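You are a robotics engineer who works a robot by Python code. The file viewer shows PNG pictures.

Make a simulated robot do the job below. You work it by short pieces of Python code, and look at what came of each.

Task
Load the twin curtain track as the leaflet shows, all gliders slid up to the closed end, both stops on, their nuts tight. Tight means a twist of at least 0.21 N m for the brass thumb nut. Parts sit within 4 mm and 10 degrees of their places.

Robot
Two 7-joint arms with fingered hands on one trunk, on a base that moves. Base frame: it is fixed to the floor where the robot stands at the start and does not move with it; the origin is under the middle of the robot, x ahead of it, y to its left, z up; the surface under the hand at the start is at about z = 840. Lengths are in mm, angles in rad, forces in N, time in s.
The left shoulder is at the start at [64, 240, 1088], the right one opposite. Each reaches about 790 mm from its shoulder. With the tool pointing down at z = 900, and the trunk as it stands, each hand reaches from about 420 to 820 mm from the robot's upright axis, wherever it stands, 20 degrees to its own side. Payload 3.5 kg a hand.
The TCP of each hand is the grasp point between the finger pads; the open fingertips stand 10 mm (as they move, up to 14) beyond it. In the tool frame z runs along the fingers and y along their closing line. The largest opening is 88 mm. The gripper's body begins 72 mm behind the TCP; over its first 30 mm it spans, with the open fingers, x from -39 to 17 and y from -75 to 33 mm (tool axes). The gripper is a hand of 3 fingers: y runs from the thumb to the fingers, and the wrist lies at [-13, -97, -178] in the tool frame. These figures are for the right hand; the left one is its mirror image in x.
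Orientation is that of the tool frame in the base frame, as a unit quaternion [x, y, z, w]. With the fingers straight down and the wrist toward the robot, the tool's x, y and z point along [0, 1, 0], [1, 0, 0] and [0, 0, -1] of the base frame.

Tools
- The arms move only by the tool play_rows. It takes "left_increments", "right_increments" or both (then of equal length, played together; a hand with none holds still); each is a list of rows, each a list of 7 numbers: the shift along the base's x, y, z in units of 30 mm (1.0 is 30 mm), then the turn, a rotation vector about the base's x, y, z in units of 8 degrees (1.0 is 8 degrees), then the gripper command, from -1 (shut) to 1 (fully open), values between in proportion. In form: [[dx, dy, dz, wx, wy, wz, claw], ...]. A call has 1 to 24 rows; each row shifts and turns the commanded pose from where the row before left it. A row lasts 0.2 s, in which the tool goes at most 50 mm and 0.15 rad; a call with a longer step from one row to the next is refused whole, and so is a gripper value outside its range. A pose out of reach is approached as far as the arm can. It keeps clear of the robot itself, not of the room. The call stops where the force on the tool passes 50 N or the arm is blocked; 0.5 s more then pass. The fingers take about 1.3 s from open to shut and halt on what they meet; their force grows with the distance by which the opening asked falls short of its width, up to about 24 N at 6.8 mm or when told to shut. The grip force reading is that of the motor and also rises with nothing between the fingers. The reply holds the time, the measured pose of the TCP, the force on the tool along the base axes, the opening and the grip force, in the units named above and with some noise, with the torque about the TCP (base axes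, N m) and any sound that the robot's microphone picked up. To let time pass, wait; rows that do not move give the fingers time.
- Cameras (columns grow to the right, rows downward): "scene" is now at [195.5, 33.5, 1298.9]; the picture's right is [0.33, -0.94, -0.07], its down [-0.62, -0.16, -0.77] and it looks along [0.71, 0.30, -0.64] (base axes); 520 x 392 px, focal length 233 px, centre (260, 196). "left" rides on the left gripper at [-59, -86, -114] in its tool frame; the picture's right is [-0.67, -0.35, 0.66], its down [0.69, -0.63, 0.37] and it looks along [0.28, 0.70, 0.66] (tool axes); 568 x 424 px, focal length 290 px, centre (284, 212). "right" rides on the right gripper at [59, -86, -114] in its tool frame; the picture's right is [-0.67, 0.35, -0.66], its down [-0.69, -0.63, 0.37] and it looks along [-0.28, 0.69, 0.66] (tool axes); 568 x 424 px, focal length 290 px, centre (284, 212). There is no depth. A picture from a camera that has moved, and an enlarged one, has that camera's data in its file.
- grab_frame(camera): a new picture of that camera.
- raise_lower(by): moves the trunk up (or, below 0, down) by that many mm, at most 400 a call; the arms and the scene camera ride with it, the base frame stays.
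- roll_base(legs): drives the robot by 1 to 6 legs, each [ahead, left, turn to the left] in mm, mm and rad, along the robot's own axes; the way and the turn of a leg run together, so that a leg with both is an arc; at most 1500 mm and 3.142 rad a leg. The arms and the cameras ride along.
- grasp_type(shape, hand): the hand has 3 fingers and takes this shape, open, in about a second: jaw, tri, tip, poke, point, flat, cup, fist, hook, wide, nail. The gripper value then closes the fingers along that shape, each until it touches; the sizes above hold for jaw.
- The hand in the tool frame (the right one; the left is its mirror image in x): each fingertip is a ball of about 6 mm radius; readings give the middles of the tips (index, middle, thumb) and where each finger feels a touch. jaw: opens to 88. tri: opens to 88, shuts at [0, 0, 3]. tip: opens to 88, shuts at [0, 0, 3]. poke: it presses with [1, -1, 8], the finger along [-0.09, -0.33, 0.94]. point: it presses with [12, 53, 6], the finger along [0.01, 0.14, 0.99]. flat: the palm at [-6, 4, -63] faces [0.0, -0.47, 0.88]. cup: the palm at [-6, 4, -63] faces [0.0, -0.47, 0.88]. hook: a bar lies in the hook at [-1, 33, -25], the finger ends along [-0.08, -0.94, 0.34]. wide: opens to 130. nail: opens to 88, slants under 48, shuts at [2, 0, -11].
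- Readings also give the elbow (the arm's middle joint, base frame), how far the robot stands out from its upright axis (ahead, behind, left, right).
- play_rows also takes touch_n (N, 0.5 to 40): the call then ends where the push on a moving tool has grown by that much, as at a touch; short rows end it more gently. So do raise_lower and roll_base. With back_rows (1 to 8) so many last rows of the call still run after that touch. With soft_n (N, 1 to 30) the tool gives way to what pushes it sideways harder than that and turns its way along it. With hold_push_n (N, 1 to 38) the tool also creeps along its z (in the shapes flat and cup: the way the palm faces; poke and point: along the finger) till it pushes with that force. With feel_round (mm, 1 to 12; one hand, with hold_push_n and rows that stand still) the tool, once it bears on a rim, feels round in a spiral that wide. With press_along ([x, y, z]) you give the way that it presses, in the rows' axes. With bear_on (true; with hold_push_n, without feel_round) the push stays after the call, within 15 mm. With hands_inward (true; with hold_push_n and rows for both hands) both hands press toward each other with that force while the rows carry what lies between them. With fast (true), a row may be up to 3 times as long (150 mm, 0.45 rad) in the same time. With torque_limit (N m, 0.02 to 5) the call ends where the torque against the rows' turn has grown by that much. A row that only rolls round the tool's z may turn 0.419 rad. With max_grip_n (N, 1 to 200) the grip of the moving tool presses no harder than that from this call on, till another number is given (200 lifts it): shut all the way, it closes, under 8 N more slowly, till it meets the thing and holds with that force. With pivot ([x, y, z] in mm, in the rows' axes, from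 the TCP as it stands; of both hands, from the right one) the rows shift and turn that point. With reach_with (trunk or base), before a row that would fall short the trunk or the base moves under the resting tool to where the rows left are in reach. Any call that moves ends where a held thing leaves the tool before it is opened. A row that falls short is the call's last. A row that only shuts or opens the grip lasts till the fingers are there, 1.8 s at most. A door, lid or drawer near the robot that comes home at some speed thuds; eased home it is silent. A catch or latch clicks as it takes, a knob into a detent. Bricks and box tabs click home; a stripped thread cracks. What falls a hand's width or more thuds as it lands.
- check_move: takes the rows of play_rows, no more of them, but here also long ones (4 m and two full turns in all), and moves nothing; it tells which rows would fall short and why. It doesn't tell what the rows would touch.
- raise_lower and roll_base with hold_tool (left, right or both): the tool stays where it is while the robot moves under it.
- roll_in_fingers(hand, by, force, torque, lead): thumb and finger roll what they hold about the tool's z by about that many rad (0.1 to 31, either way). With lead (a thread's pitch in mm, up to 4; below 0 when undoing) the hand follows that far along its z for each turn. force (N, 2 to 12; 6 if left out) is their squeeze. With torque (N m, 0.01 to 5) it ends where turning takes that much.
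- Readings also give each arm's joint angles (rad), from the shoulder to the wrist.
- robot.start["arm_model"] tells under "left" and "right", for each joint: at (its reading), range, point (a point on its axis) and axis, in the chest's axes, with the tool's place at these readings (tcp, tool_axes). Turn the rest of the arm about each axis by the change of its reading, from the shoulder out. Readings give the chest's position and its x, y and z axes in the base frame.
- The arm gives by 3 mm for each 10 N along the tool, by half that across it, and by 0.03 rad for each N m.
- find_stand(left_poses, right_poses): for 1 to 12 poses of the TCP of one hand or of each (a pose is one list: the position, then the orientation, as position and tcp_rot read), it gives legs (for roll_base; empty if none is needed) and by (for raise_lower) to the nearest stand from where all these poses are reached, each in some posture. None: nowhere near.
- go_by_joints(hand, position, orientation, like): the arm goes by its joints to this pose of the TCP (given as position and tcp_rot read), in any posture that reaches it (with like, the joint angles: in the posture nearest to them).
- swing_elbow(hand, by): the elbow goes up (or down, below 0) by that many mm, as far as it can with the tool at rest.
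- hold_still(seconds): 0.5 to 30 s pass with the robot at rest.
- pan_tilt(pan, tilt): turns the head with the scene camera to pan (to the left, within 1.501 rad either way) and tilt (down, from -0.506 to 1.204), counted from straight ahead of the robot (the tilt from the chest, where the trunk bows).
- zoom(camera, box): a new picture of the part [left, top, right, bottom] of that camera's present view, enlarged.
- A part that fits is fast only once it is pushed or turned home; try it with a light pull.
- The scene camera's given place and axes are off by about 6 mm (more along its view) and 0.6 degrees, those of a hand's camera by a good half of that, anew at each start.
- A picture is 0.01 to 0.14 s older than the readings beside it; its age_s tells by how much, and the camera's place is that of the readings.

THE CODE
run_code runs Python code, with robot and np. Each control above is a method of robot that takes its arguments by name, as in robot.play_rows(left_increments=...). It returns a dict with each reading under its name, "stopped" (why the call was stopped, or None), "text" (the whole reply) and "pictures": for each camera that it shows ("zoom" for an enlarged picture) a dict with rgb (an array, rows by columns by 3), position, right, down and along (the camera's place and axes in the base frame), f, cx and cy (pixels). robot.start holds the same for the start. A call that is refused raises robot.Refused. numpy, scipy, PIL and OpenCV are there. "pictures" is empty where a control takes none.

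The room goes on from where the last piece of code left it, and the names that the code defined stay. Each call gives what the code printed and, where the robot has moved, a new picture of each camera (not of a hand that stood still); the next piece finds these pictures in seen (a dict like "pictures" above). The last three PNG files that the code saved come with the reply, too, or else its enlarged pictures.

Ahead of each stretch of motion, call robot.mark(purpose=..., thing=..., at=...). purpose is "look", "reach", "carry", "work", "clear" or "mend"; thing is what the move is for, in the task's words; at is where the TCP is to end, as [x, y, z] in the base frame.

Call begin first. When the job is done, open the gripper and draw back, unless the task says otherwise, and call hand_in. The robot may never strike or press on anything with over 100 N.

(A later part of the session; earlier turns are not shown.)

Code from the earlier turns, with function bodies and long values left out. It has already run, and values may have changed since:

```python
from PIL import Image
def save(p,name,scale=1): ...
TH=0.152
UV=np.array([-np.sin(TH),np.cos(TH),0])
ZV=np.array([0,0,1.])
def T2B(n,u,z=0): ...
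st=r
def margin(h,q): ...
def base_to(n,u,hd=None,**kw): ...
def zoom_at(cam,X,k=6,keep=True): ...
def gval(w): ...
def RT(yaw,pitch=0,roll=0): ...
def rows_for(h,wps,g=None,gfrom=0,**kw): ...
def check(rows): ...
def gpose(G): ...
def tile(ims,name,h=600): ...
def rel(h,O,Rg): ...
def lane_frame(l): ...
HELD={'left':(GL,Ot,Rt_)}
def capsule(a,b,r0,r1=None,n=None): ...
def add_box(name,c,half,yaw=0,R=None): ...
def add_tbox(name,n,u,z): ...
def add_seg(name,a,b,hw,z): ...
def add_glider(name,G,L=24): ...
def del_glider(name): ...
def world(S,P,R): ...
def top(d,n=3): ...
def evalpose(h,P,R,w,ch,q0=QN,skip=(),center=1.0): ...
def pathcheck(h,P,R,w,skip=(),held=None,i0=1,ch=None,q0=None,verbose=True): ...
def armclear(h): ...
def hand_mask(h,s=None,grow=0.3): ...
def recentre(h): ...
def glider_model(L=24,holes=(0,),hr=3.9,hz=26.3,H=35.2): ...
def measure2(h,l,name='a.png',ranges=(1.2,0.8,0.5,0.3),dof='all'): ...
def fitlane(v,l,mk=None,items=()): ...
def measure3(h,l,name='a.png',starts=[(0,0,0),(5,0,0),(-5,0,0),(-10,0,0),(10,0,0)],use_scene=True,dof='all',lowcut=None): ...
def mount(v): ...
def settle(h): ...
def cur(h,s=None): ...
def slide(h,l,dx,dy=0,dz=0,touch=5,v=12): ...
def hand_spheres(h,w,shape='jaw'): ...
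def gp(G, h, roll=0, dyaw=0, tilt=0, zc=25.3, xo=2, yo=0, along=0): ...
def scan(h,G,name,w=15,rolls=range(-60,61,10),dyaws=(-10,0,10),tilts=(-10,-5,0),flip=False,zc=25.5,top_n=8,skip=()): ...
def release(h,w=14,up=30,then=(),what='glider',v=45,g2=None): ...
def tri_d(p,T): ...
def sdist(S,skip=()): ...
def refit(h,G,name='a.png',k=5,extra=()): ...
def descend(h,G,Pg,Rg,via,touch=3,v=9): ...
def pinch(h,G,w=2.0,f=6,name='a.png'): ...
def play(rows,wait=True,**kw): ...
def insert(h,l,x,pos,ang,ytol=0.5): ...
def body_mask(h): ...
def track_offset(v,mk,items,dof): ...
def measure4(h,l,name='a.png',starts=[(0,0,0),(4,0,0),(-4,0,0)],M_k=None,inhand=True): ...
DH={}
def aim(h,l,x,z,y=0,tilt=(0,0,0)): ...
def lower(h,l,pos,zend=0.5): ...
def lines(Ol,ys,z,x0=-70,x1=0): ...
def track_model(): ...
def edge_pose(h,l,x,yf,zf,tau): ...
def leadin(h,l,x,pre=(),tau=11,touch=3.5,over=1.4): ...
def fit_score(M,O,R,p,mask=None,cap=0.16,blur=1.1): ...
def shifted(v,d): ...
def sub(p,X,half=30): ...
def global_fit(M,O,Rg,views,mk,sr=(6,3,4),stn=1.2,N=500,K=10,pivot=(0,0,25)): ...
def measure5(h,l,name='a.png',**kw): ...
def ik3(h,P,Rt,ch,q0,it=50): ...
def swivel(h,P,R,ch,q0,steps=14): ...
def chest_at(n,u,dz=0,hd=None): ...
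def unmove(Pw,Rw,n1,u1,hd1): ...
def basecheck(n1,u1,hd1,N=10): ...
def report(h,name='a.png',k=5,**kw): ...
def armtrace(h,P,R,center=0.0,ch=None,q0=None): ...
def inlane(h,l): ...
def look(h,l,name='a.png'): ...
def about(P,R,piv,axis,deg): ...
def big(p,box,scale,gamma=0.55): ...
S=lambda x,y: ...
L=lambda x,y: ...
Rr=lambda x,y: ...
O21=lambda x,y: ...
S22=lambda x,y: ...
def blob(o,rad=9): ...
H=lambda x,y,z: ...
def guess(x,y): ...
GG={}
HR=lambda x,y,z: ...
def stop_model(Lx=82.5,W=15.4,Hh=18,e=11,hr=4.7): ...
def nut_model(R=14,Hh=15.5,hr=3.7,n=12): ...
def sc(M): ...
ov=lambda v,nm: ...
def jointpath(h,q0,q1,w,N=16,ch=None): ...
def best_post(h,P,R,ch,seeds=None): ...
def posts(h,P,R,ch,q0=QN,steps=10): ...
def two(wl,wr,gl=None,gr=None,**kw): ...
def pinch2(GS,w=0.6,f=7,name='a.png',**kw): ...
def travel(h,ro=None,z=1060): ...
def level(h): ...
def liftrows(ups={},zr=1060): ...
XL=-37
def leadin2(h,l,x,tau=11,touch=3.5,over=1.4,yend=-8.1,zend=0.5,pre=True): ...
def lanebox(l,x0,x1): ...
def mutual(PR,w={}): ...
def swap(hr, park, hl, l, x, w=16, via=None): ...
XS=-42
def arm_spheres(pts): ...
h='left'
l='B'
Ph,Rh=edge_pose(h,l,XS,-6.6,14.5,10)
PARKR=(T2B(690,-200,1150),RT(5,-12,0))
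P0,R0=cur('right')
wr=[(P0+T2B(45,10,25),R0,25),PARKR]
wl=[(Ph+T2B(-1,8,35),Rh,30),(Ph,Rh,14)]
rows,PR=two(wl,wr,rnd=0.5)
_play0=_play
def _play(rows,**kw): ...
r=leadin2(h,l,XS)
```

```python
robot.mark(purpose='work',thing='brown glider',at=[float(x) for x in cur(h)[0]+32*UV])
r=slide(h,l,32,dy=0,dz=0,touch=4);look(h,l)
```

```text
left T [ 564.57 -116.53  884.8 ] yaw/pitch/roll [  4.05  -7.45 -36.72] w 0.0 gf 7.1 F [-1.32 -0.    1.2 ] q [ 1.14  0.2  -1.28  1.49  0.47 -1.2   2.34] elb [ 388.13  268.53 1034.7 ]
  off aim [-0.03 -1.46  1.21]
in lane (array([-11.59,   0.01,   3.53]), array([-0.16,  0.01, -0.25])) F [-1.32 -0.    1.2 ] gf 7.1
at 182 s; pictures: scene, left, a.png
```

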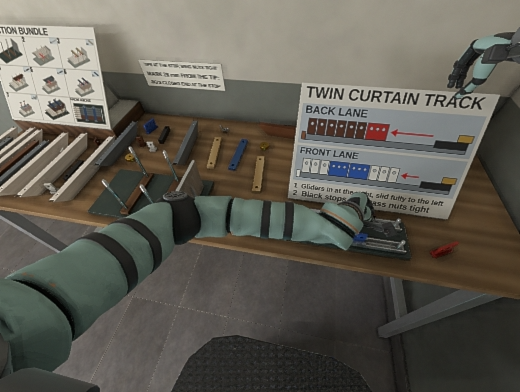

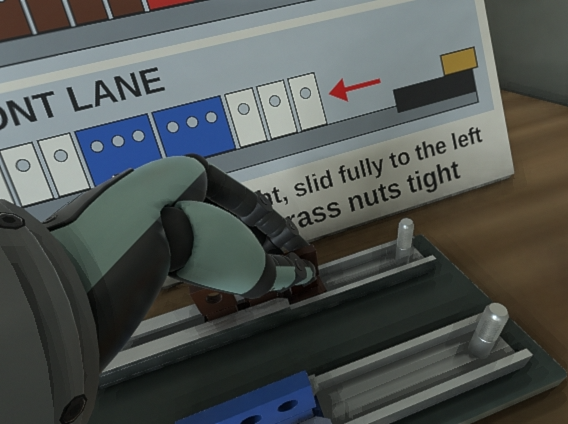

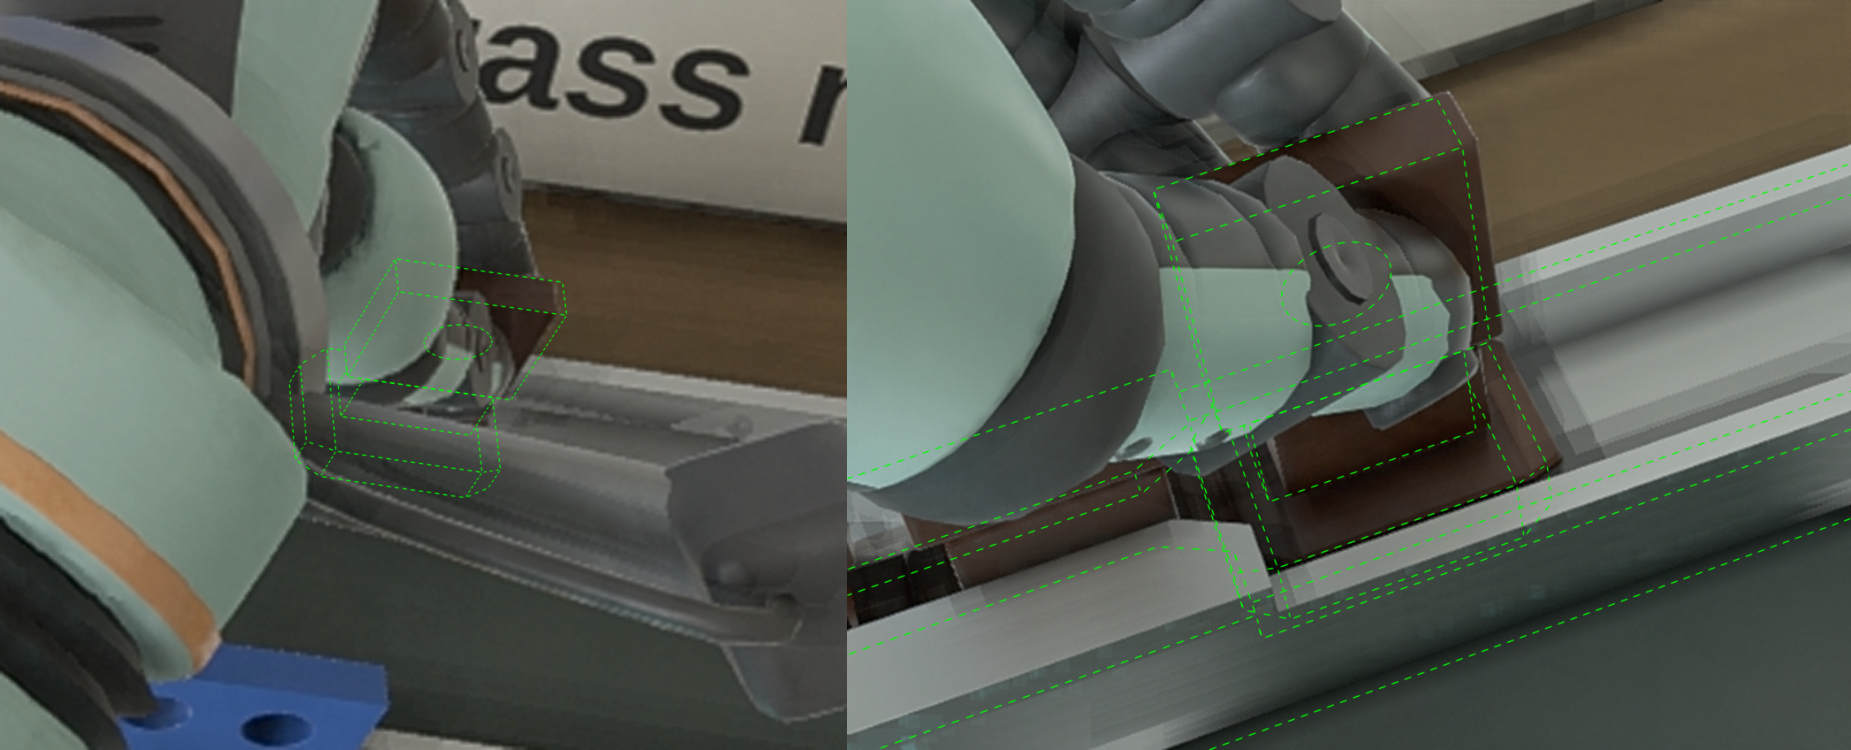

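```python
lanebox('B',-22,50)
PICKST=(203,735)
rows,P,R=release(h,w=16,then=[(T2B(570,-40,1010),RT(-20,-5,-25)),(travel('left',z=1075),RT(-75,-5,-8))])
pathcheck(h,P,R,16,i0=3);print(check({h:rows})[:200])
robot.mark(purpose='clear',thing='brown glider',at=[float(x) for x in P[-1]])
r=play({h:rows});HELD[h]=None
add_tbox('leaflet_top',(760,772),(-326,92),(1095,1106))
basecheck(*PICKST,TH)
Ol,Rl=lane_frame('B');save(zoom_at('scene',Ol+Rl@np.array([20,30,15]),k=5),'a.png',1.5)
```

```text
14 rows | hand gB:7@3 trackB:26@3 gF:32@3 trackF:41@3 leaflet:50@3 | arm jigplate:79@4 gF:102@3 | held  | margin 0.39 ik err 0.0
every row is in reach
left fingertips at the last pose, as now bent (base frame): [[513.0, 321.0, 1072.0], [526.0, 326.0, 1070.0], [513.0, 334.0, 1070.0]]
left T [ 558.95  247.01 1074.  ] yaw/pitch/roll [-74.86  -4.98  -8.09] w 14.4 gf 0.0 F [ 0.2   0.68 -0.1 ] q [ 1.28  1.23 -0.94  1.65  2.54 -1.4  -0.25] elb [ 326.25  522.32 1203.2 ]
  off aim [-0.27  1.42 -0.14]
left during base move: post3:85 post1:88 jigplate:103 post0:123
right during base move: leaflet_top:39 leaflet:39 sidewall:60 prop:83
at 187 s; pictures: scene, left, a.png
```

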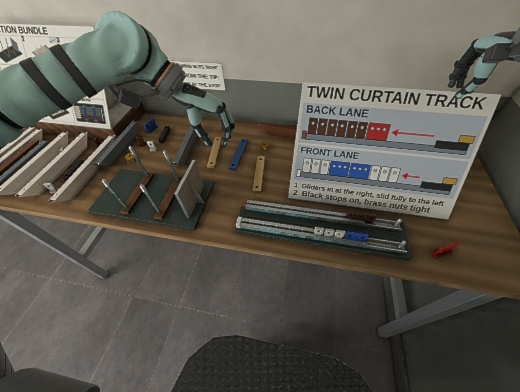

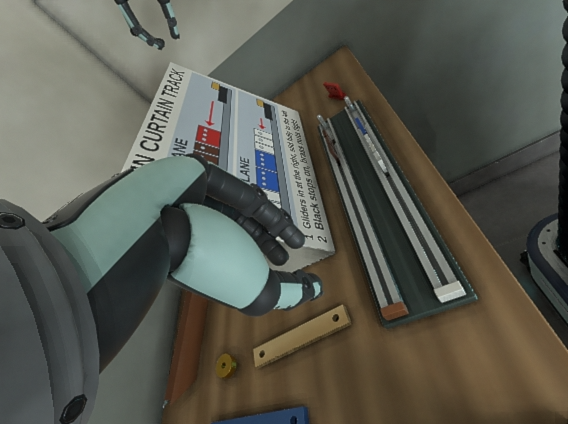

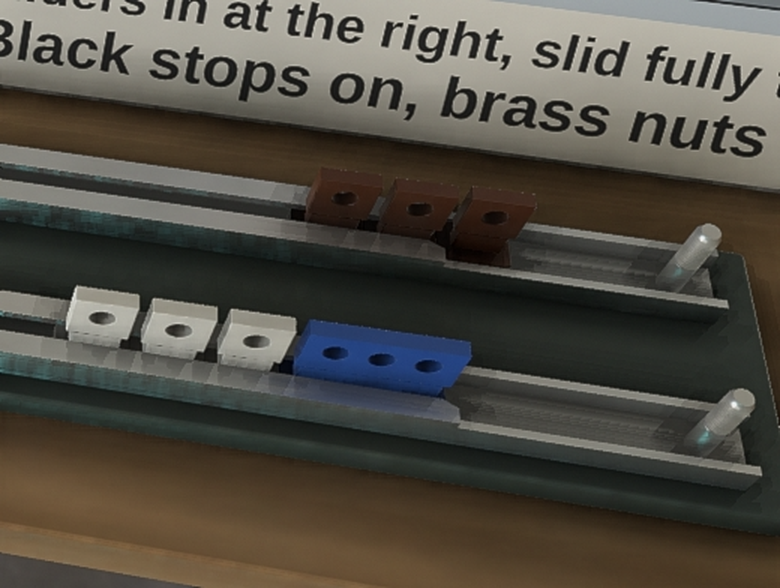

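```python
ch=chest_at(*PICKST,dz=-70)
for ro,dy,ti in[(0,0,-5),(-10,0,-5),(-15,0,-5),(-20,0,-5),(-20,10,-5),(-25,10,-5),(-20,15,-10),(-20,-10,-5),(-30,15,-10)]:
    P,R=gp(GG['B3'],'left',ro,dy,ti);ps=posts('left',P,R,ch);b=max(ps,key=lambda a:min(a[0],0.5)+min(a[1],60)/120) if ps else None
    print(ro,dy,ti,top(sdist(world(hand_spheres('left',15),P,R),('B3','B3_foot')),4),'none' if b is None else f'm{b[0]:.2f} clr{b[1]:.0f} {b[2].round(1)}')
for stand in[(70,100),(100,100),(130,100)]:
    ch=chest_at(*stand,dz=-70)
    for hh,rolls in(('right',(-10,0,12)),('left',(0,-10,-20))):
        for ro in rolls:
            s=''
            for n_ in(504,564):
                b=best_post(hh,T2B(n_,-155,884),RT(3,-3,ro),ch)
                s+=' | none' if b is None else f" | m{margin(hh,b[0]):.2f} {b[0].round(1)}"
            print(stand,hh,ro,s)
```

```text
0 0 -5 C1:15 C2:17 table:17 leaflet2:18 m0.59 clr72 [ 1.4  0.8 -1.6  1.4  2.3 -0.6 -0.7]
-10 0 -5 leaflet2:13 shelf:13 C1:15 C2:17 m0.56 clr43 [ 1.2  0.7 -1.3  1.2  2.3 -1.  -0.6]
-15 0 -5 leaflet2:10 shelf:11 C1:15 C2:16 m0.56 clr27 [ 1.2  0.6 -1.1  1.1  2.3 -1.2 -0.5]
-20 0 -5 leaflet2:5 shelf:8 C1:14 C2:16 m0.57 clr12 [ 1.1  0.5 -0.9  1.   2.3 -1.4 -0.4]
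-20 10 -5 leaflet2:3 shelf:4 C2:16 C1:18 m0.87 clr31 [ 0.9  0.5 -0.6  1.2  1.9 -1.5 -0.2]
-25 10 -5 leaflet2:1 shelf:1 prop2:14 C2:15 m0.60 clr16 [ 1.1  0.6 -0.9  1.1  2.3 -1.3 -0.3]
-20 15 -10 leaflet2:3 shelf:4 C2:13 table:17 m0.54 clr41 [ 1.1  0.7 -1.2  1.3  2.3 -0.9 -0.4]
-20 -10 -5 leaflet2:-5 C1:11 shelf:12 prop2:14 m0.70 clr-6 [ 1.1  0.3 -0.6  0.8  2.2 -1.8 -0.5]
-30 15 -10 leaflet2:-2 shelf:-1 prop2:10 C2:11 m0.55 clr11 [ 1.   0.6 -0.8  1.1  2.3 -1.3 -0.3]
(70, 100) right -10  | m0.25 [ 0.2  0.5 -0.2  2.3  0.8 -2.   1. ] | m0.47 [ 0.4  0.6 -0.3  2.   0.8 -1.8  1.1]
(70, 100) right 0  | m0.27 [ 0.2  0.6 -0.1  2.2  0.9 -1.8  1. ] | m0.48 [ 0.4  0.7 -0.2  2.   0.9 -1.7  1. ]
(70, 100) right 12  | m0.31 [ 0.1  0.7 -0.1  2.2  1.1 -1.5  1. ] | m0.53 [ 0.3  0.7 -0.2  2.   1.1 -1.5  0.9]
(70, 100) left 0  | none | none
(70, 100) left -10  | m0.15 [ 1.7 -0.3 -1.6  1.   1.2 -1.5  2.4] | m0.08 [ 1.6 -0.3 -1.5  0.7  1.2 -1.3  2.1]
(70, 100) left -20  | m0.25 [ 1.6 -0.1 -1.6  1.2  1.  -1.4  2.5] | m0.22 [ 1.6 -0.2 -1.5  0.9  1.  -1.2  2.3]
(100, 100) right -10  | m0.15 [ 0.1  0.5 -0.2  2.4  0.8 -2.   1. ] | m0.36 [ 0.3  0.6 -0.3  2.2  0.8 -1.9  1. ]
(100, 100) right 0  | m0.17 [ 0.1  0.7 -0.2  2.3  0.9 -1.8  1.1] | m0.37 [ 0.3  0.7 -0.2  2.1  0.9 -1.7  1.1]
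(100, 100) right 12  | m0.22 [ 0.   0.7 -0.1  2.3  1.1 -1.5  1. ] | m0.42 [ 0.2  0.7 -0.1  2.1  1.1 -1.5  1. ]
(100, 100) left 0  | none | none
(100, 100) left -10  | m0.15 [ 1.6 -0.2 -1.6  1.1  1.2 -1.6  2.5] | m0.13 [ 1.6 -0.3 -1.5  0.9  1.2 -1.4  2.2]
(100, 100) left -20  | m0.25 [ 1.6 -0.2 -1.6  1.3  1.  -1.5  2.6] | m0.25 [ 1.6 -0.2 -1.6  1.1  1.  -1.3  2.4]
(130, 100) right -10  | m0.06 [ 0.   0.5 -0.2  2.5  0.7 -2.   1. ] | m0.25 [ 0.2  0.5 -0.2  2.3  0.8 -2.   1. ]
(130, 100) right 0  | m0.07 [ 0.   0.7 -0.2  2.4  0.9 -1.8  1.1] | m0.27 [ 0.2  0.6 -0.1  2.2  0.9 -1.8  1. ]
(130, 100) right 12  | m0.13 [-0.1  0.7 -0.   2.4  1.1 -1.5  1. ] | m0.31 [ 0.1  0.7 -0.1  2.2  1.1 -1.5  1. ]
(130, 100) left 0  | none | none
(130, 100) left -10  | m0.14 [ 1.6 -0.3 -1.5  1.2  1.2 -1.7  2.6] | m0.15 [ 1.7 -0.3 -1.6  1.   1.2 -1.5  2.4]
(130, 100) left -20  | m0.23 [ 1.5 -0.2 -1.5  1.4  1.  -1.6  2.7] | m0.25 [ 1.6 -0.1 -1.6  1.2  1.  -1.4  2.5]
at 187 s; pictures: none, as the robot has not moved
```

```python
robot.mark(purpose='reach',thing='blue glider and brown glider',at=[float(x) for x in GG['U2']['c']+25*ZV])
r=base_to(*PICKST);settle('left');settle('right')
GR={'left':gp(GG['B3'],'left',-9,0,-5),'right':gp(GG['U2'],'right',0,-13,-9)}
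wl=[(GR['left'][0]+T2B(-30,10,110),GR['left'][1]),(GR['left'][0]+T2B(-2,0,34),GR['left'][1],25)]
wr=[(GR['right'][0]+T2B(-10,-30,120),GR['right'][1]),(GR['right'][0]+T2B(-1,-2,32),GR['right'][1],25)]
rows,PR=two(wl,wr,gval(16),gval(18))
for hh in rows:pathcheck(hh,*PR[hh],17);armtrace(hh,*[x[::2] for x in PR[hh]],0.1)
mutual(PR);print(check(rows)[:300])
```

```text
base [209.78 738.75] 0.145 out [663.0, 261.0, 532.0, 519.0]
12 rows | hand B3:19@12 leaflet2:25@12 shelf:26@12 C1:31@12 C2:33@12 | arm leaflet2:64@12 prop2:104@12 | held  | margin 0.34 ik err 0.0
1 [ 698.  889. 1049.] [ 1.25  1.14 -0.94  1.65  2.44 -1.35 -0.22] 0.0 leaflet2:168 wall:215 elb [ 484. 1183. 1182.]
2 [ 700.  845. 1016.] [ 1.23  1.01 -0.97  1.64  2.31 -1.28 -0.2 ] 0.0 leaflet2:148 wall:211 elb [ 504. 1158. 1159.]
3 [702. 806. 983.] [ 1.21  0.89 -1.    1.58  2.21 -1.23 -0.19] 0.0 leaflet2:127 prop2:188 elb [ 520. 1130. 1135.]
4 [711. 795. 953.] [ 1.18  0.81 -1.    1.51  2.16 -1.22 -0.24] 0.0 leaflet2:104 prop2:157 elb [ 524. 1115. 1116.]
5 [722. 791. 925.] [ 1.14  0.74 -0.99  1.41  2.13 -1.22 -0.3 ] 0.0 leaflet2:81 prop2:127 elb [ 525. 1101. 1098.]
6 [730. 789. 904.] [ 1.12  0.69 -0.98  1.34  2.11 -1.22 -0.36] 0.0 leaflet2:64 prop2:104 elb [ 526. 1090. 1084.]
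12 rows | hand U2:17@12 GL:29@12 U2_foot:42@12 table:48@12 SA:52@12 | arm post1:28@12 post0:38@12 | held  | margin 0.83 ik err 0.0
1 [ 829.  506. 1117.] [ 1.22  1.02 -0.65  1.6   1.49 -1.43  0.87] 0.0 jigplate:149 post0:154 elb [ 493.  299. 1165.]
2 [ 835.  547. 1072.] [ 1.17  0.91 -0.65  1.49  1.56 -1.3   0.5 ] 0.0 jigplate:117 post0:125 elb [ 505.  320. 1136.]
3 [ 842.  587. 1027.] [ 1.16  0.76 -0.65  1.31  1.7  -1.27  0.1 ] 0.0 jigplate:93 post0:93 elb [ 521.  354. 1113.]
4 [848. 623. 982.] [ 1.18  0.6  -0.64  1.07  1.83 -1.3  -0.26] 0.0 post1:69 post0:70 elb [ 536.  399. 1097.]
5 [853. 638. 936.] [ 1.15  0.51 -0.64  0.97  1.77 -1.22 -0.36] 0.0 post1:43 post0:50 elb [ 536.  419. 1078.]
6 [857. 649. 901.] [ 1.13  0.44 -0.64  0.86  1.74 -1.16 -0.46] 0.0 post1:29 post0:40 elb [ 536.  439. 1067.]
between hands [364, 352, 326, 300, 274, 237, 203, 177, 160, 150, 140, 131, 127]
every row is in reach
left fingertips at the last pose, as now bent (base frame): [[603.0, 875.0, 902.0], [617.0, 880.0, 901.0], [598.0, 904.0, 899.0]]
right fingertips at the last pose, as now bent (base frame): [[751.0, 787.0, 899.0], [764.0, 782.0, 899.0], [746.0, 759.0, 896.0]]
at 191 s; pictures: scene, right, left
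```

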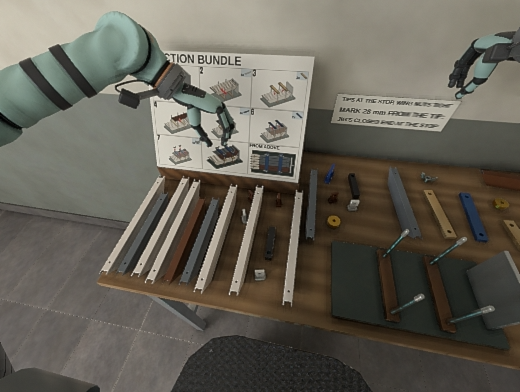

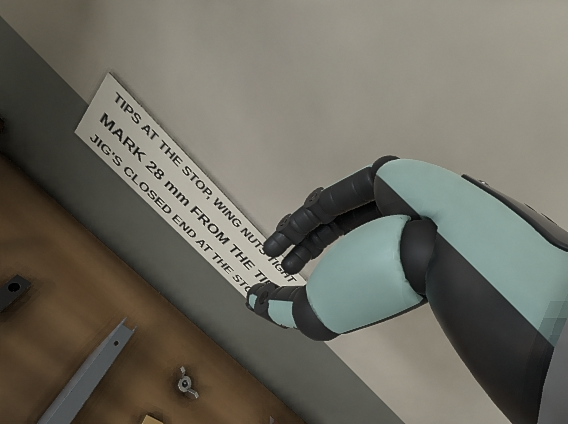

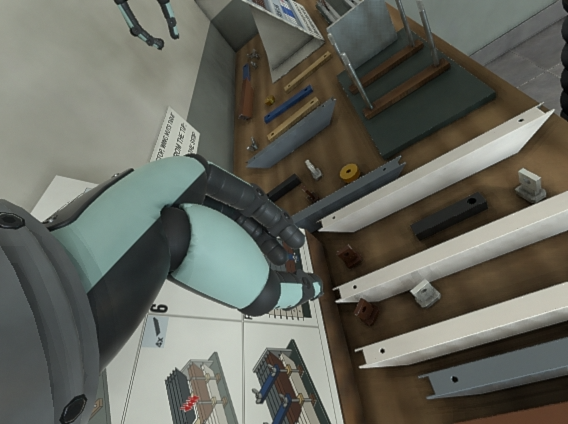

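```python
def refit2(names,name='a.png'):
    out={};ims=[]
    for hh,nm in names.items():
        out[hh]=refit(hh,GG[nm],name,k=5 if GG[nm]['M'].L<30 else 3.2 if GG[nm]['M'].L<60 else 2.2);ims.append(np.array(Image.open(name)));armclear(hh)
    tile(ims,name,600);return out
r=play(rows)
GS=refit2({'left':'B3','right':'U2'})
```

```text
left T [731.06 789.41 903.  ] yaw/pitch/roll [-78.32  -4.95  -8.82] w 14.4 gf 0.0 F [-0.68  0.2   0.2 ] q [ 1.18  0.73 -1.08  1.36  2.16 -1.14 -0.39] elb [ 531.07 1096.63 1098.5 ]
right T [859.93 648.67 900.2 ] yaw/pitch/roll [60.15 -9.24 -0.14] w 17.7 gf 0.0 F [ 0.76 -0.32 -0.6 ] q [ 1.13  0.45 -0.63  0.88  1.74 -1.16 -0.46] elb [ 532.03  438.5  1066.4 ]
  off aim [ 0.51 -0.92 -0.49]
  off aim [ 3.49  0.59 -0.22]
refit [66, 66, 66, 66, 64] [731.87 789.51 841.  ] -78.4 moved [-1.07  0.19  0.  ]
arm leaflet2:65 prop2:106 shelf:135 | hand B3:18 leaflet2:25 shelf:25 C1:31
refit [197, 197, 197, 197, 197] [858.52 649.94 841.  ] 73.4 moved [-0.62  0.34  0.  ]
arm post1:27 post0:38 post3:58 | hand U2:16 GL:29 U2_foot:42 table:48
at 194 s; pictures: scene, right, left, a.png
```

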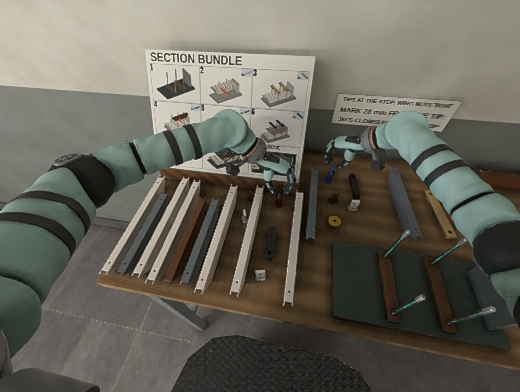

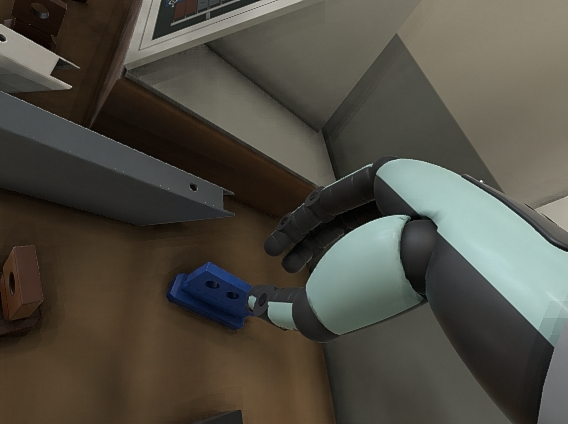

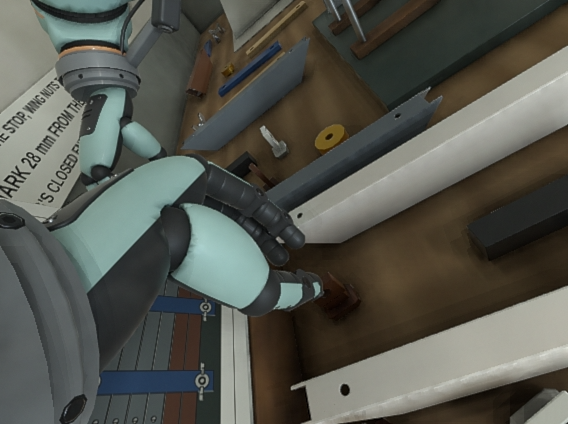

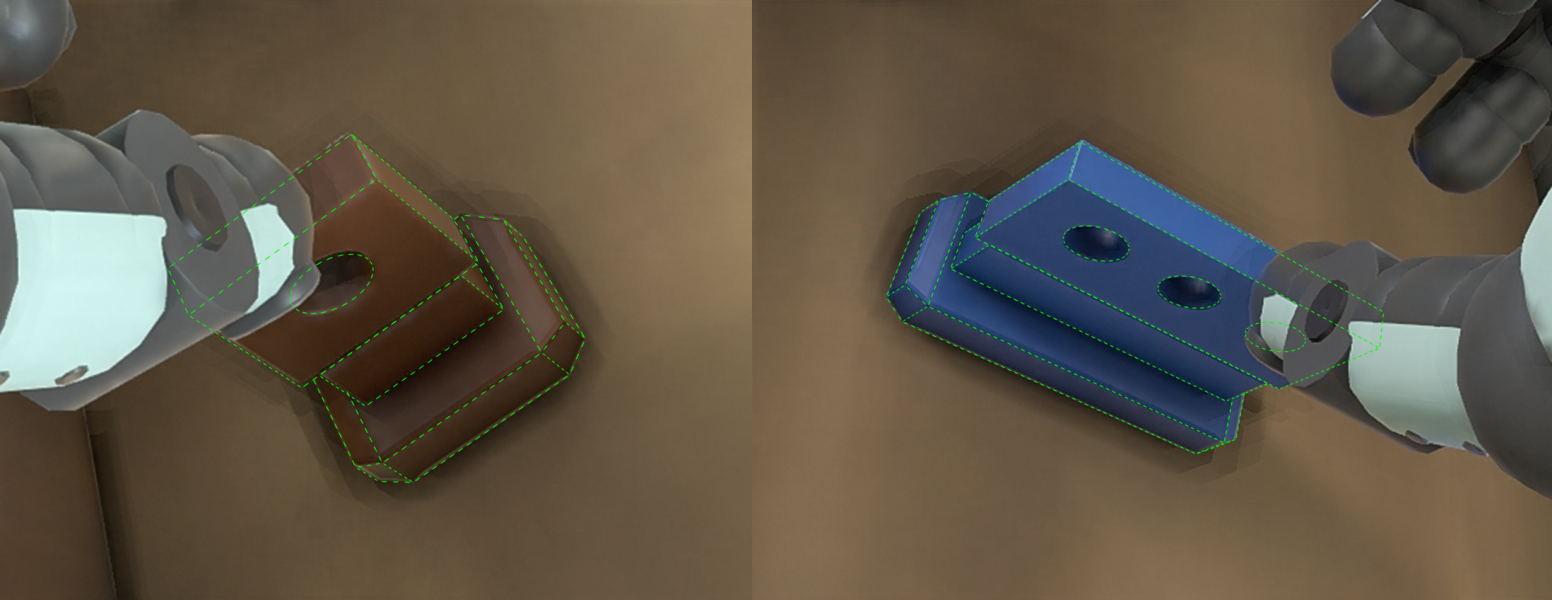

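```python
def down2(GS,GR,via={}):
    W={hh:[(GR[hh][0]+via.get(hh,T2B(0,0,14)),GR[hh][1],12),(GR[hh][0],GR[hh][1],8)] for hh in GR}
    if len(W)==2: rows,PR=two(W['left'],W['right'],rnd=0.3)
    else:
        hh=list(W)[0];a=rows_for(hh,W[hh],rnd=0.3);rows,PR={hh:a[0]},{hh:a[1:]}
    for hh,G in GS.items():
        pathcheck(hh,*PR[hh],st[hh+'_width']);Pg,Rg=GR[hh];Ot,Rt_=Rg.T@(G['c']-Pg),Rg.T@gpose(G)[1]
        print('tips at grasp',((np.array(st[hh+'_fingertips'])-Ot)@Rt_).round(1).tolist())
    print(check(rows)[:120]);return rows
GR={'left':gp(GS['left'],'left',-12,0,-4),'right':gp(GS['right'],'right',0,-11,-7)}
rows=down2(GS,GR)
```

```text
5 rows | hand B3:4@3 B3_foot:12@5 leaflet2:13@5 shelf:13@5 C1:15@5 | arm leaflet2:37@5 prop2:68@5 | held  | margin 0.68 ik err 0.0
tips at grasp [[8.1, 15.0, 26.0], [-7.5, 15.7, 24.9], [1.4, -14.5, 24.8]]
5 rows | hand U2:4@3 U2_foot:11@5 GL:13@5 table:17@5 SA:37@5 | arm post1:26@5 post3:36@5 | held  | margin 0.69 ik err 0.0
tips at grasp [[-3.9, 16.7, 27.5], [9.0, 14.4, 27.2], [-5.5, -13.4, 24.3]]
every row is in reach
left fingertips at the last pose, as now bent (base frame): [[603.0, 876.0, 869.0], [617.0, 881.0,
at 194 s; pictures: scene
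```

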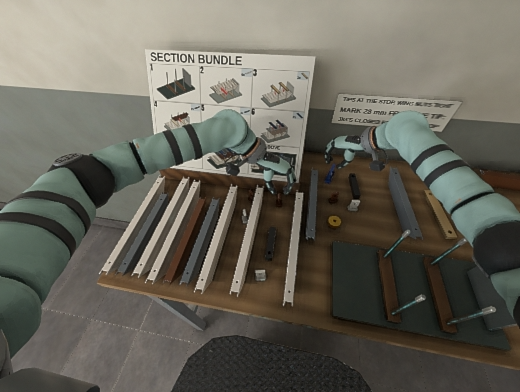

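```python
r=play(rows,touch_n=3)
for hh,G in GS.items():
    Ot,Rt_=rel(hh,*gpose(G));print(hh,'TCP in part',(-Ot@Rt_).round(1),'aimed',((GR[hh][0]-G['c'])@gpose(G)[1]).round(1))
if not r['stopped'] and all(np.linalg.norm(cur(hh)[0]-GR[hh][0])<2.5 for hh in GS):
    pinch2(GS)
```

```text
left T [733.07 790.01 868.8 ] yaw/pitch/roll [-78.4   -4.61 -12.14] w 14.4 gf 0.0 F [ 0.07 -0.21 -0.8 ] q [ 1.14  0.66 -1.08  1.22  2.21 -1.18 -0.47] elb [ 528.91 1079.26 1078.9 ]
right T [857.13 650.82 867.8 ] yaw/pitch/roll [62.39 -6.88 -0.13] w 17.7 gf 0.0 F [ 0.11  0.08 -0.5 ] q [ 1.13  0.39 -0.64  0.76  1.74 -1.16 -0.56] elb [ 534.48  452.49 1062.8 ]
  off aim [ 0.37  0.57 -1.73]
  off aim [-0.48 -0.87 -0.35]
left TCP in part [ 0.9  0.1 27. ] aimed [ 1.3  0.6 28.7]
right TCP in part [-2.1 -0.2 28. ] aimed [-1.9  0.8 28.4]
left tips before [[7.7, 14.5, 24.4], [-7.9, 15.2, 23.3], [1.0, -15.0, 23.0]]
right tips before [[-4.1, 15.7, 27.1], [8.8, 13.5, 26.8], [-5.7, -14.4, 24.0]]
left T [732.97 790.03 869.  ] yaw/pitch/roll [-78.4   -4.61 -12.14] w 0.5 gf 7.2 F [-0.96  0.35  0.3 ] q [ 1.14  0.66 -1.08  1.22  2.21 -1.18 -0.46] elb [ 528.28 1081.07 1081.8 ]
right T [857.08 650.53 868.3 ] yaw/pitch/roll [62.39 -6.88 -0.13] w 3.1 gf 7.4 F [-0.48 -1.14  2.1 ] q [ 1.13  0.39 -0.64  0.76  1.74 -1.16 -0.56] elb [ 534.48  452.49 1062.8 ]
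  off aim [-0.04  0.    0.07]
  off aim [-1.59 -0.16 -1.3 ]
[[-4.7, 7.3, 4.5], [8.8, 7.1, 3.1], [0.4, -6.1, 1.9]] [[-4.9, 3.2, 4.1], [9.5, 3.4, 2.8], [-1.0, -2.7, 4.0]]
scores [84, 82, 81, 81, 81, 80, 80]
tips in part frame [[6.0, 7.7, 23.5], [-7.5, 8.2, 22.0], [-0.2, -5.4, 24.7]] normal in tool [0.06 1.   0.01]
[[4.8, 5.3, 4.3], [-8.8, 6.3, 3.7], [0.6, -7.5, 1.4]] [[5.1, 1.5, 3.2], [-8.3, 2.1, 1.7], [0.7, -4.2, 3.6]]
scores [162, 161, 161, 161, 161, 109, 94]
tips in part frame [[-7.0, 8.1, 23.5], [6.6, 8.5, 24.3], [-3.4, -5.0, 25.7]] normal in tool [0.04 1.   0.06]
at 198 s; pictures: scene, right, left, a.png
```

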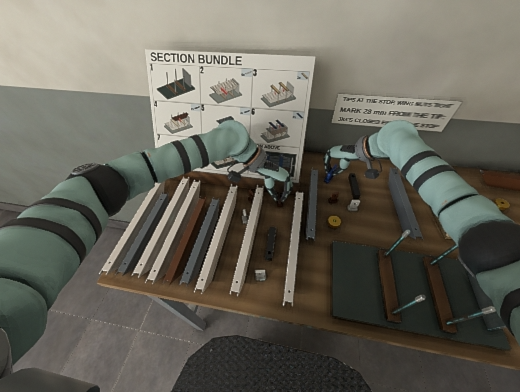

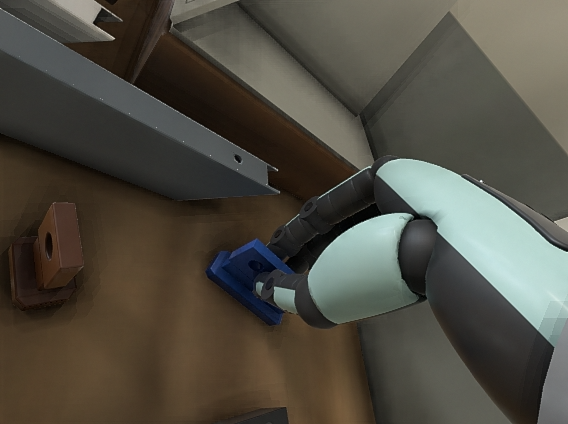

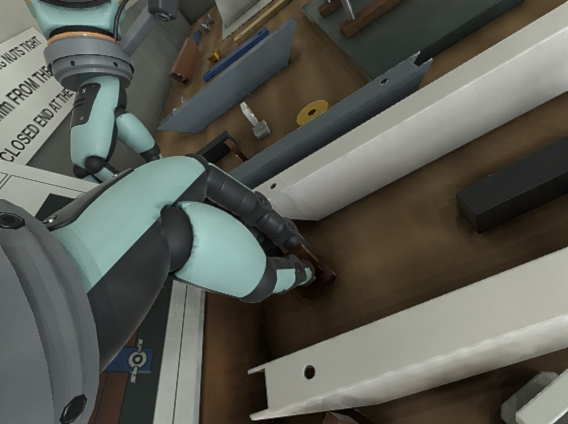

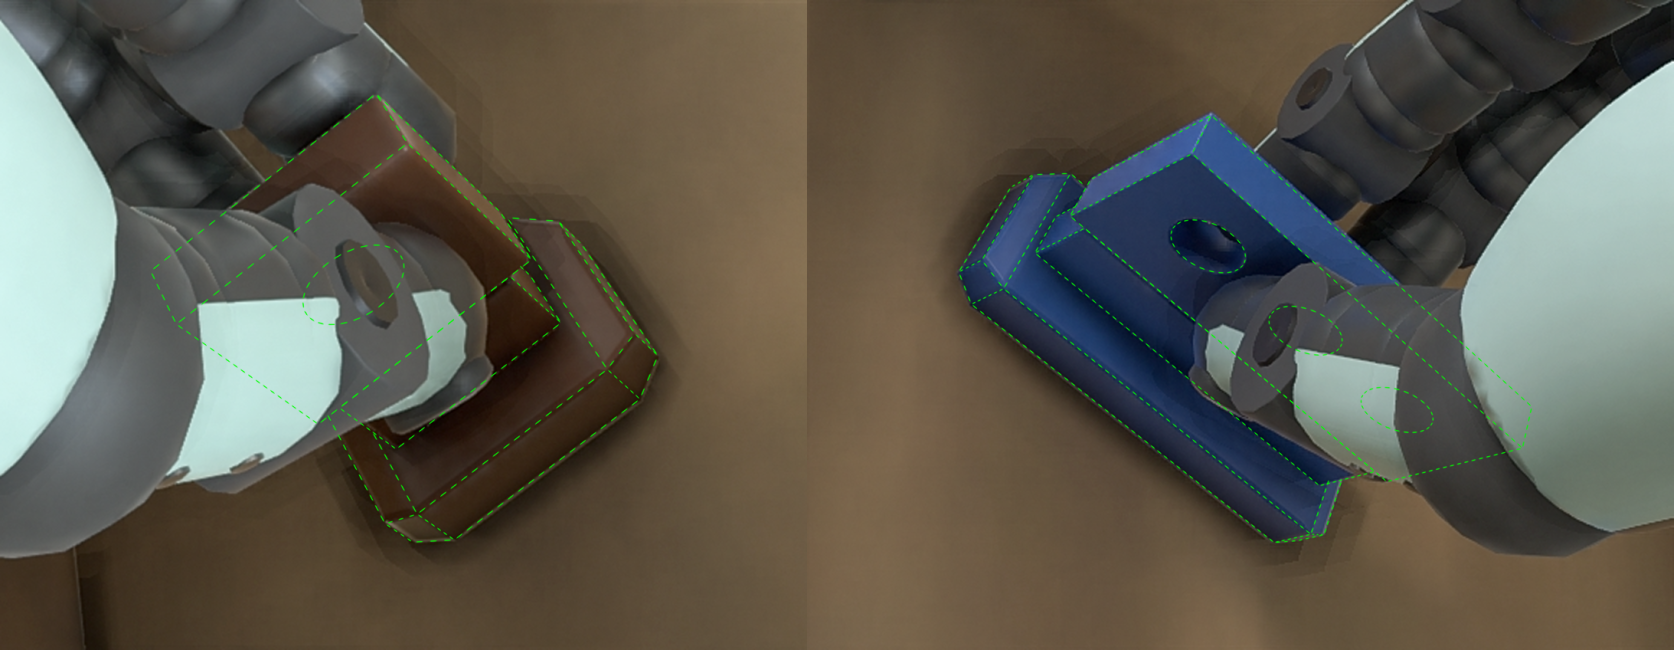

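```python
del_glider('B3');del_glider('U2')
rows,PR=liftrows({'left':T2B(-5,0,52),'right':T2B(-3,-2,48)})
for hh in rows:pathcheck(hh,*PR[hh],1,held=HELD[hh],i0=2)
mutual(PR);print(check(rows)[:120])
```

```text
13 rows | hand leaflet2:22@2 shelf:22@2 C1:30@2 C2:31@2 table:38@2 | arm leaflet2:48@2 prop2:87@2 | held table:21@2 shelf:30@2 leaflet2:32@3 | margin 0.37 ik err 0.0
13 rows | hand GL:25@2 table:35@2 SA:51@2 B7:64@2 leaflet2:67@3 | arm post1:28@2 post0:41@2 | held table:17@2 GL:27@2 SA:37@2 | margin 0.33 ik err 0.0
between hands [122, 122, 123, 125, 131, 142, 155, 172, 197, 227, 241, 242, 245, 246]
every row is in reach
left fingertips at the last pose, as now bent (base frame): [[560.0, 1020.0, 1059.0], [559.0, 1034
at 198 s; pictures: scene
```

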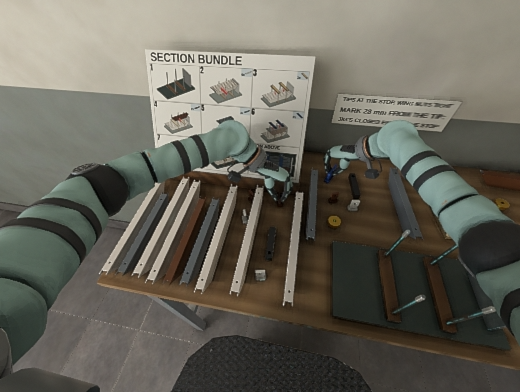

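```python
robot.mark(purpose='carry',thing='blue glider and brown glider',at=[float(x) for x in T2B(504,-145,882)])
r=play(rows)
LOADST=(75,110)
def report2(name='a.png'):
    ims=[]
    for hh in('left','right'):
        if HELD.get(hh) is None:continue
        report(hh,name,k=5 if HELD[hh][0].L<30 else 3.2 if HELD[hh][0].L<60 else 2.2);ims.append(np.array(Image.open(name)))
    tile(ims,name,450)
report2();basecheck(*LOADST,TH);print(st['stands out'])
```

```text
left T [ 699.92  928.93 1061.1 ] yaw/pitch/roll [ -2.63  -1.25 -11.69] w 0.2 gf 6.7 F [-1.12 -0.74  0.8 ] q [ 1.49  1.42 -1.25  2.15  1.52 -1.19  1.59] elb [ 437.45 1218.51 1253.7 ]
right T [ 690.77  548.23 1061.6 ] yaw/pitch/roll [-1.47 -3.04 -0.68] w 0.3 gf 5.1 F [ 0.01 -0.61  0.4 ] q [ 1.23  1.14 -0.84  2.19  1.57 -1.9   1.85] elb [ 474.22  279.72 1180.8 ]
  off aim [1.22 1.15 1.97]
  off aim [-0.07  0.23  1.07]
scores [110, 110, 110, 110, 110, 110, 110]
tips in part frame [[5.9, 7.2, 24.6], [-7.6, 7.7, 23.3], [-0.4, -6.0, 25.8]] normal in tool [0.06 1.   0.02]
scores [222, 222, 222, 158, 146, 82, 66]
tips in part frame [[-7.3, 8.1, 25.6], [7.8, 9.0, 29.2], [-1.0, -2.2, 25.8]] normal in tool [-0.02  0.99  0.17]
left during base move: post3:55 post1:55 jigplate:72 post0:104
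right during base move: post1:64 jigplate:74 post3:77 sidewall:98
[533.0, 261.0, 552.0, 521.0]
at 201 s; pictures: scene, right, left, a.png
```

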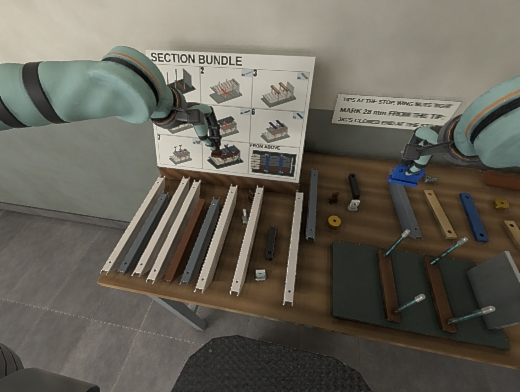

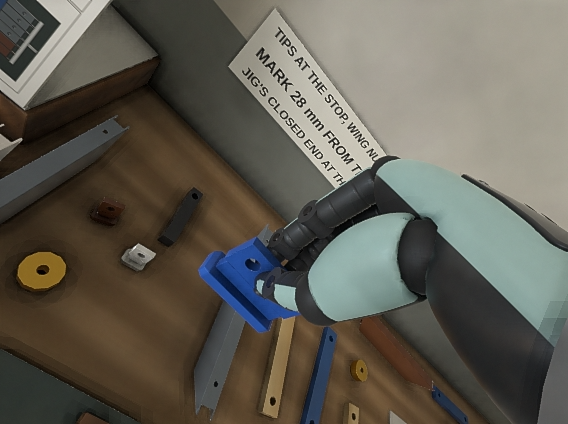

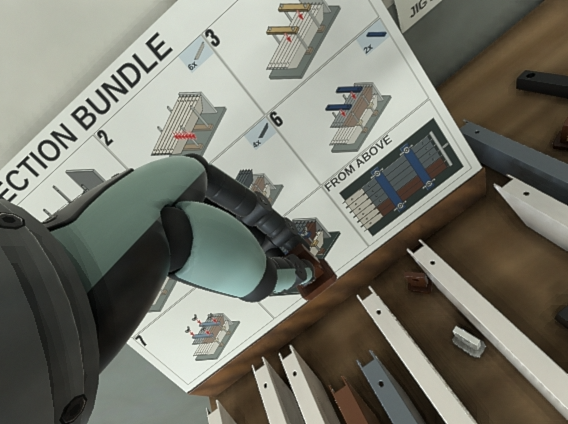

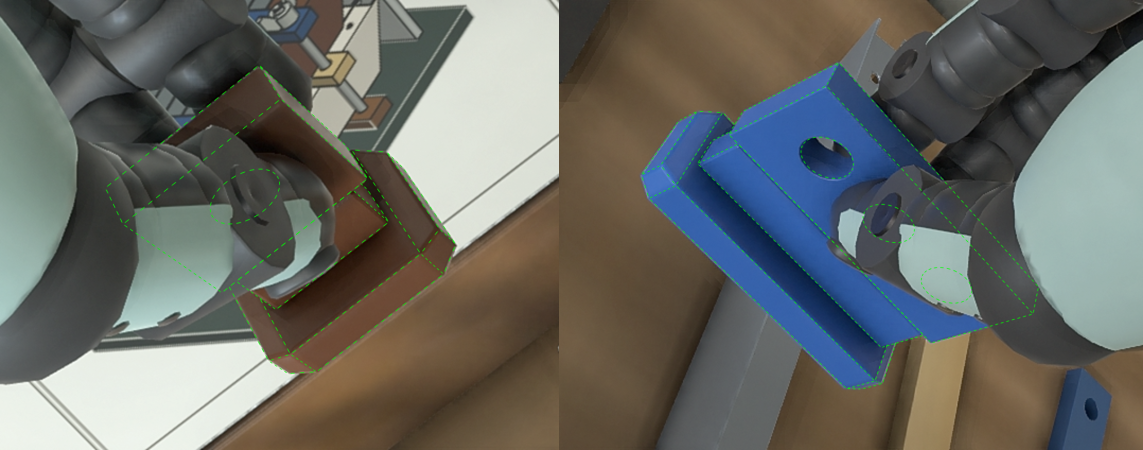

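```python
r=base_to(*LOADST);settle('left');settle('right');report2()
def tohover(h,l,x,side=4):
    DH[h]=np.zeros(3);Ph,Rh=edge_pose(h,l,x,-6.6,14.5,10)
    rows,P,R=rows_for(h,[(Ph+T2B(0,side,50),Rh,40),(Ph,Rh,18)])
    pathcheck(h,P,R,1,held=HELD[h]);print(check({h:rows})[:100]);return rows,P,R
h='right';l='F'
rows,P,R=tohover(h,l,XL);armtrace(h,P[::2],R[::2],0.1)
```

```text
base [ 70.96 102.64] 0.153 out [534.0, 256.0, 552.0, 521.0]
scores [114, 113, 113, 113, 113, 113, 111]
tips in part frame [[5.6, 6.8, 26.6], [-7.3, 7.0, 23.8], [0.2, -6.1, 25.1]] normal in tool [0.12 0.99 0.01]
scores [231, 231, 231, 231, 231, 231, 231]
tips in part frame [[-6.8, 8.0, 26.3], [7.8, 8.5, 28.7], [0.1, -2.3, 26.7]] normal in tool [-0.03  0.99  0.16]
8 rows | hand trackF:24@8 studF:25@8 gF:28@8 gB:32@8 trackB:38@8 | arm sidewall:53@5 gF:165@8 | held trackF:4@8 studF:9@8 gF:12@6 | margin 0.23 ik err 0.0
every row is in reach
right fingertips at the last pose, as now bent (base frame): [[531.0, -58.0, 8
1 [ 539. -102. 1017.] [ 1.08  1.19 -0.85  2.24  1.46 -1.81  1.77] 0.0 sidewall:77 studF:261 elb [ 320. -368. 1158.]
2 [ 517. -133.  960.] [ 0.89  1.25 -0.85  2.28  1.29 -1.68  1.66] 0.0 sidewall:57 gF:218 elb [ 286. -388. 1137.]
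3 [ 512. -142.  923.] [ 0.8   1.24 -0.87  2.26  1.16 -1.6   1.62] 0.0 sidewall:54 gF:186 elb [ 275. -391. 1118.]
4 [ 512. -143.  899.] [ 0.75  1.21 -0.89  2.23  1.07 -1.56  1.6 ] 0.0 sidewall:55 gF:165 elb [ 270. -390. 1104.]
at 205 s; pictures: scene, right, left, a.png
```

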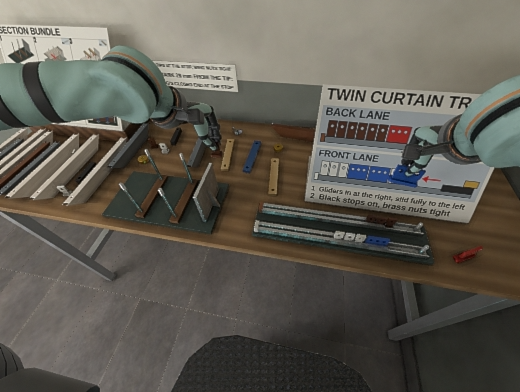

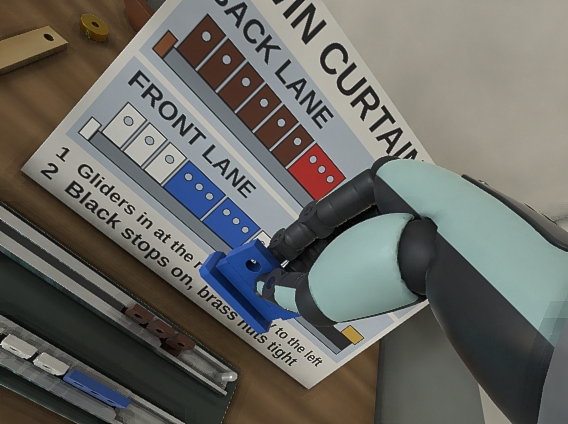

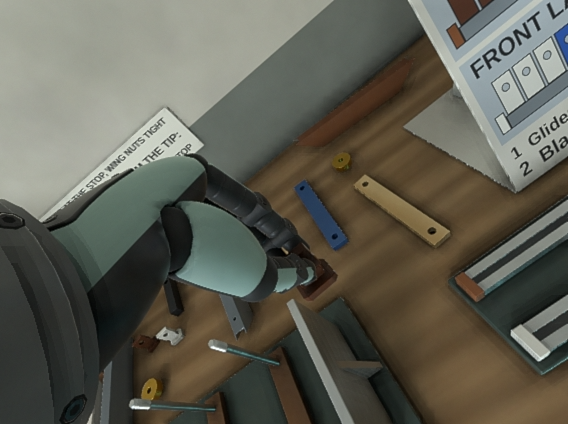

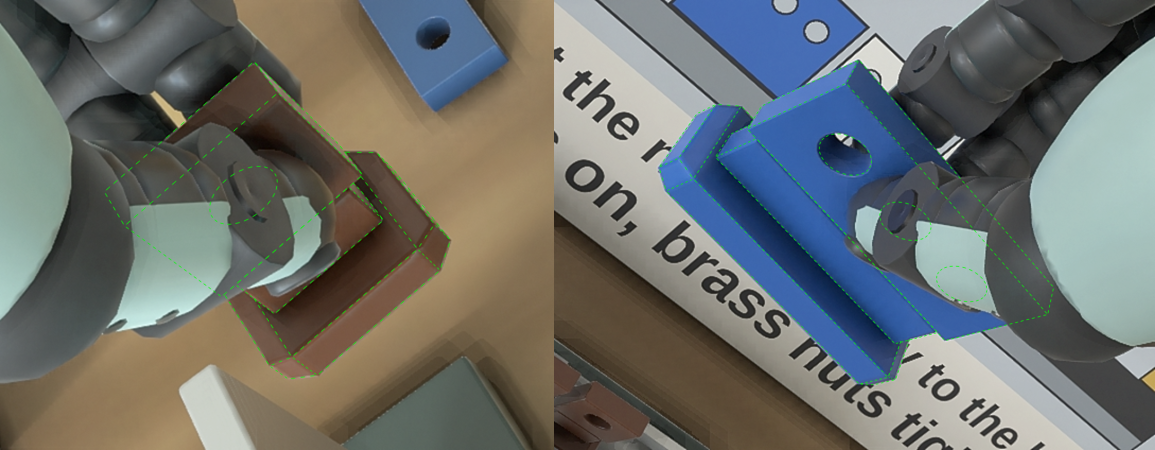

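```python
robot.mark(purpose='carry',thing='blue glider',at=[float(x) for x in aim(h,l,XL,0)[0]])
r=play({h:rows});armclear(h)
measure5(h,l)
```

```text
right T [ 513.16 -142.34  899.5 ] yaw/pitch/roll [ 2.72  0.64 -5.56] w 0.2 gf 4.5 F [-0.11 -0.08 -0.4 ] q [ 0.76  1.22 -0.91  2.24  1.06 -1.56  1.62] elb [ 269.57 -389.91 1109.3 ]
  off aim [0.82 1.05 0.52]
arm sidewall:54 gF:167 studF:169 | hand trackF:24 studF:27 gF:28 gB:32
scores [281, 281, 281, 281, 281, 280, 280]
track seen [0.73 0.61 0.68] [0.   0.02 0.  ] | part in lane [-36.4    0.32  15.89] [10.6  -0.1  -0.23]
at 207 s; pictures: scene, right, a.png
```

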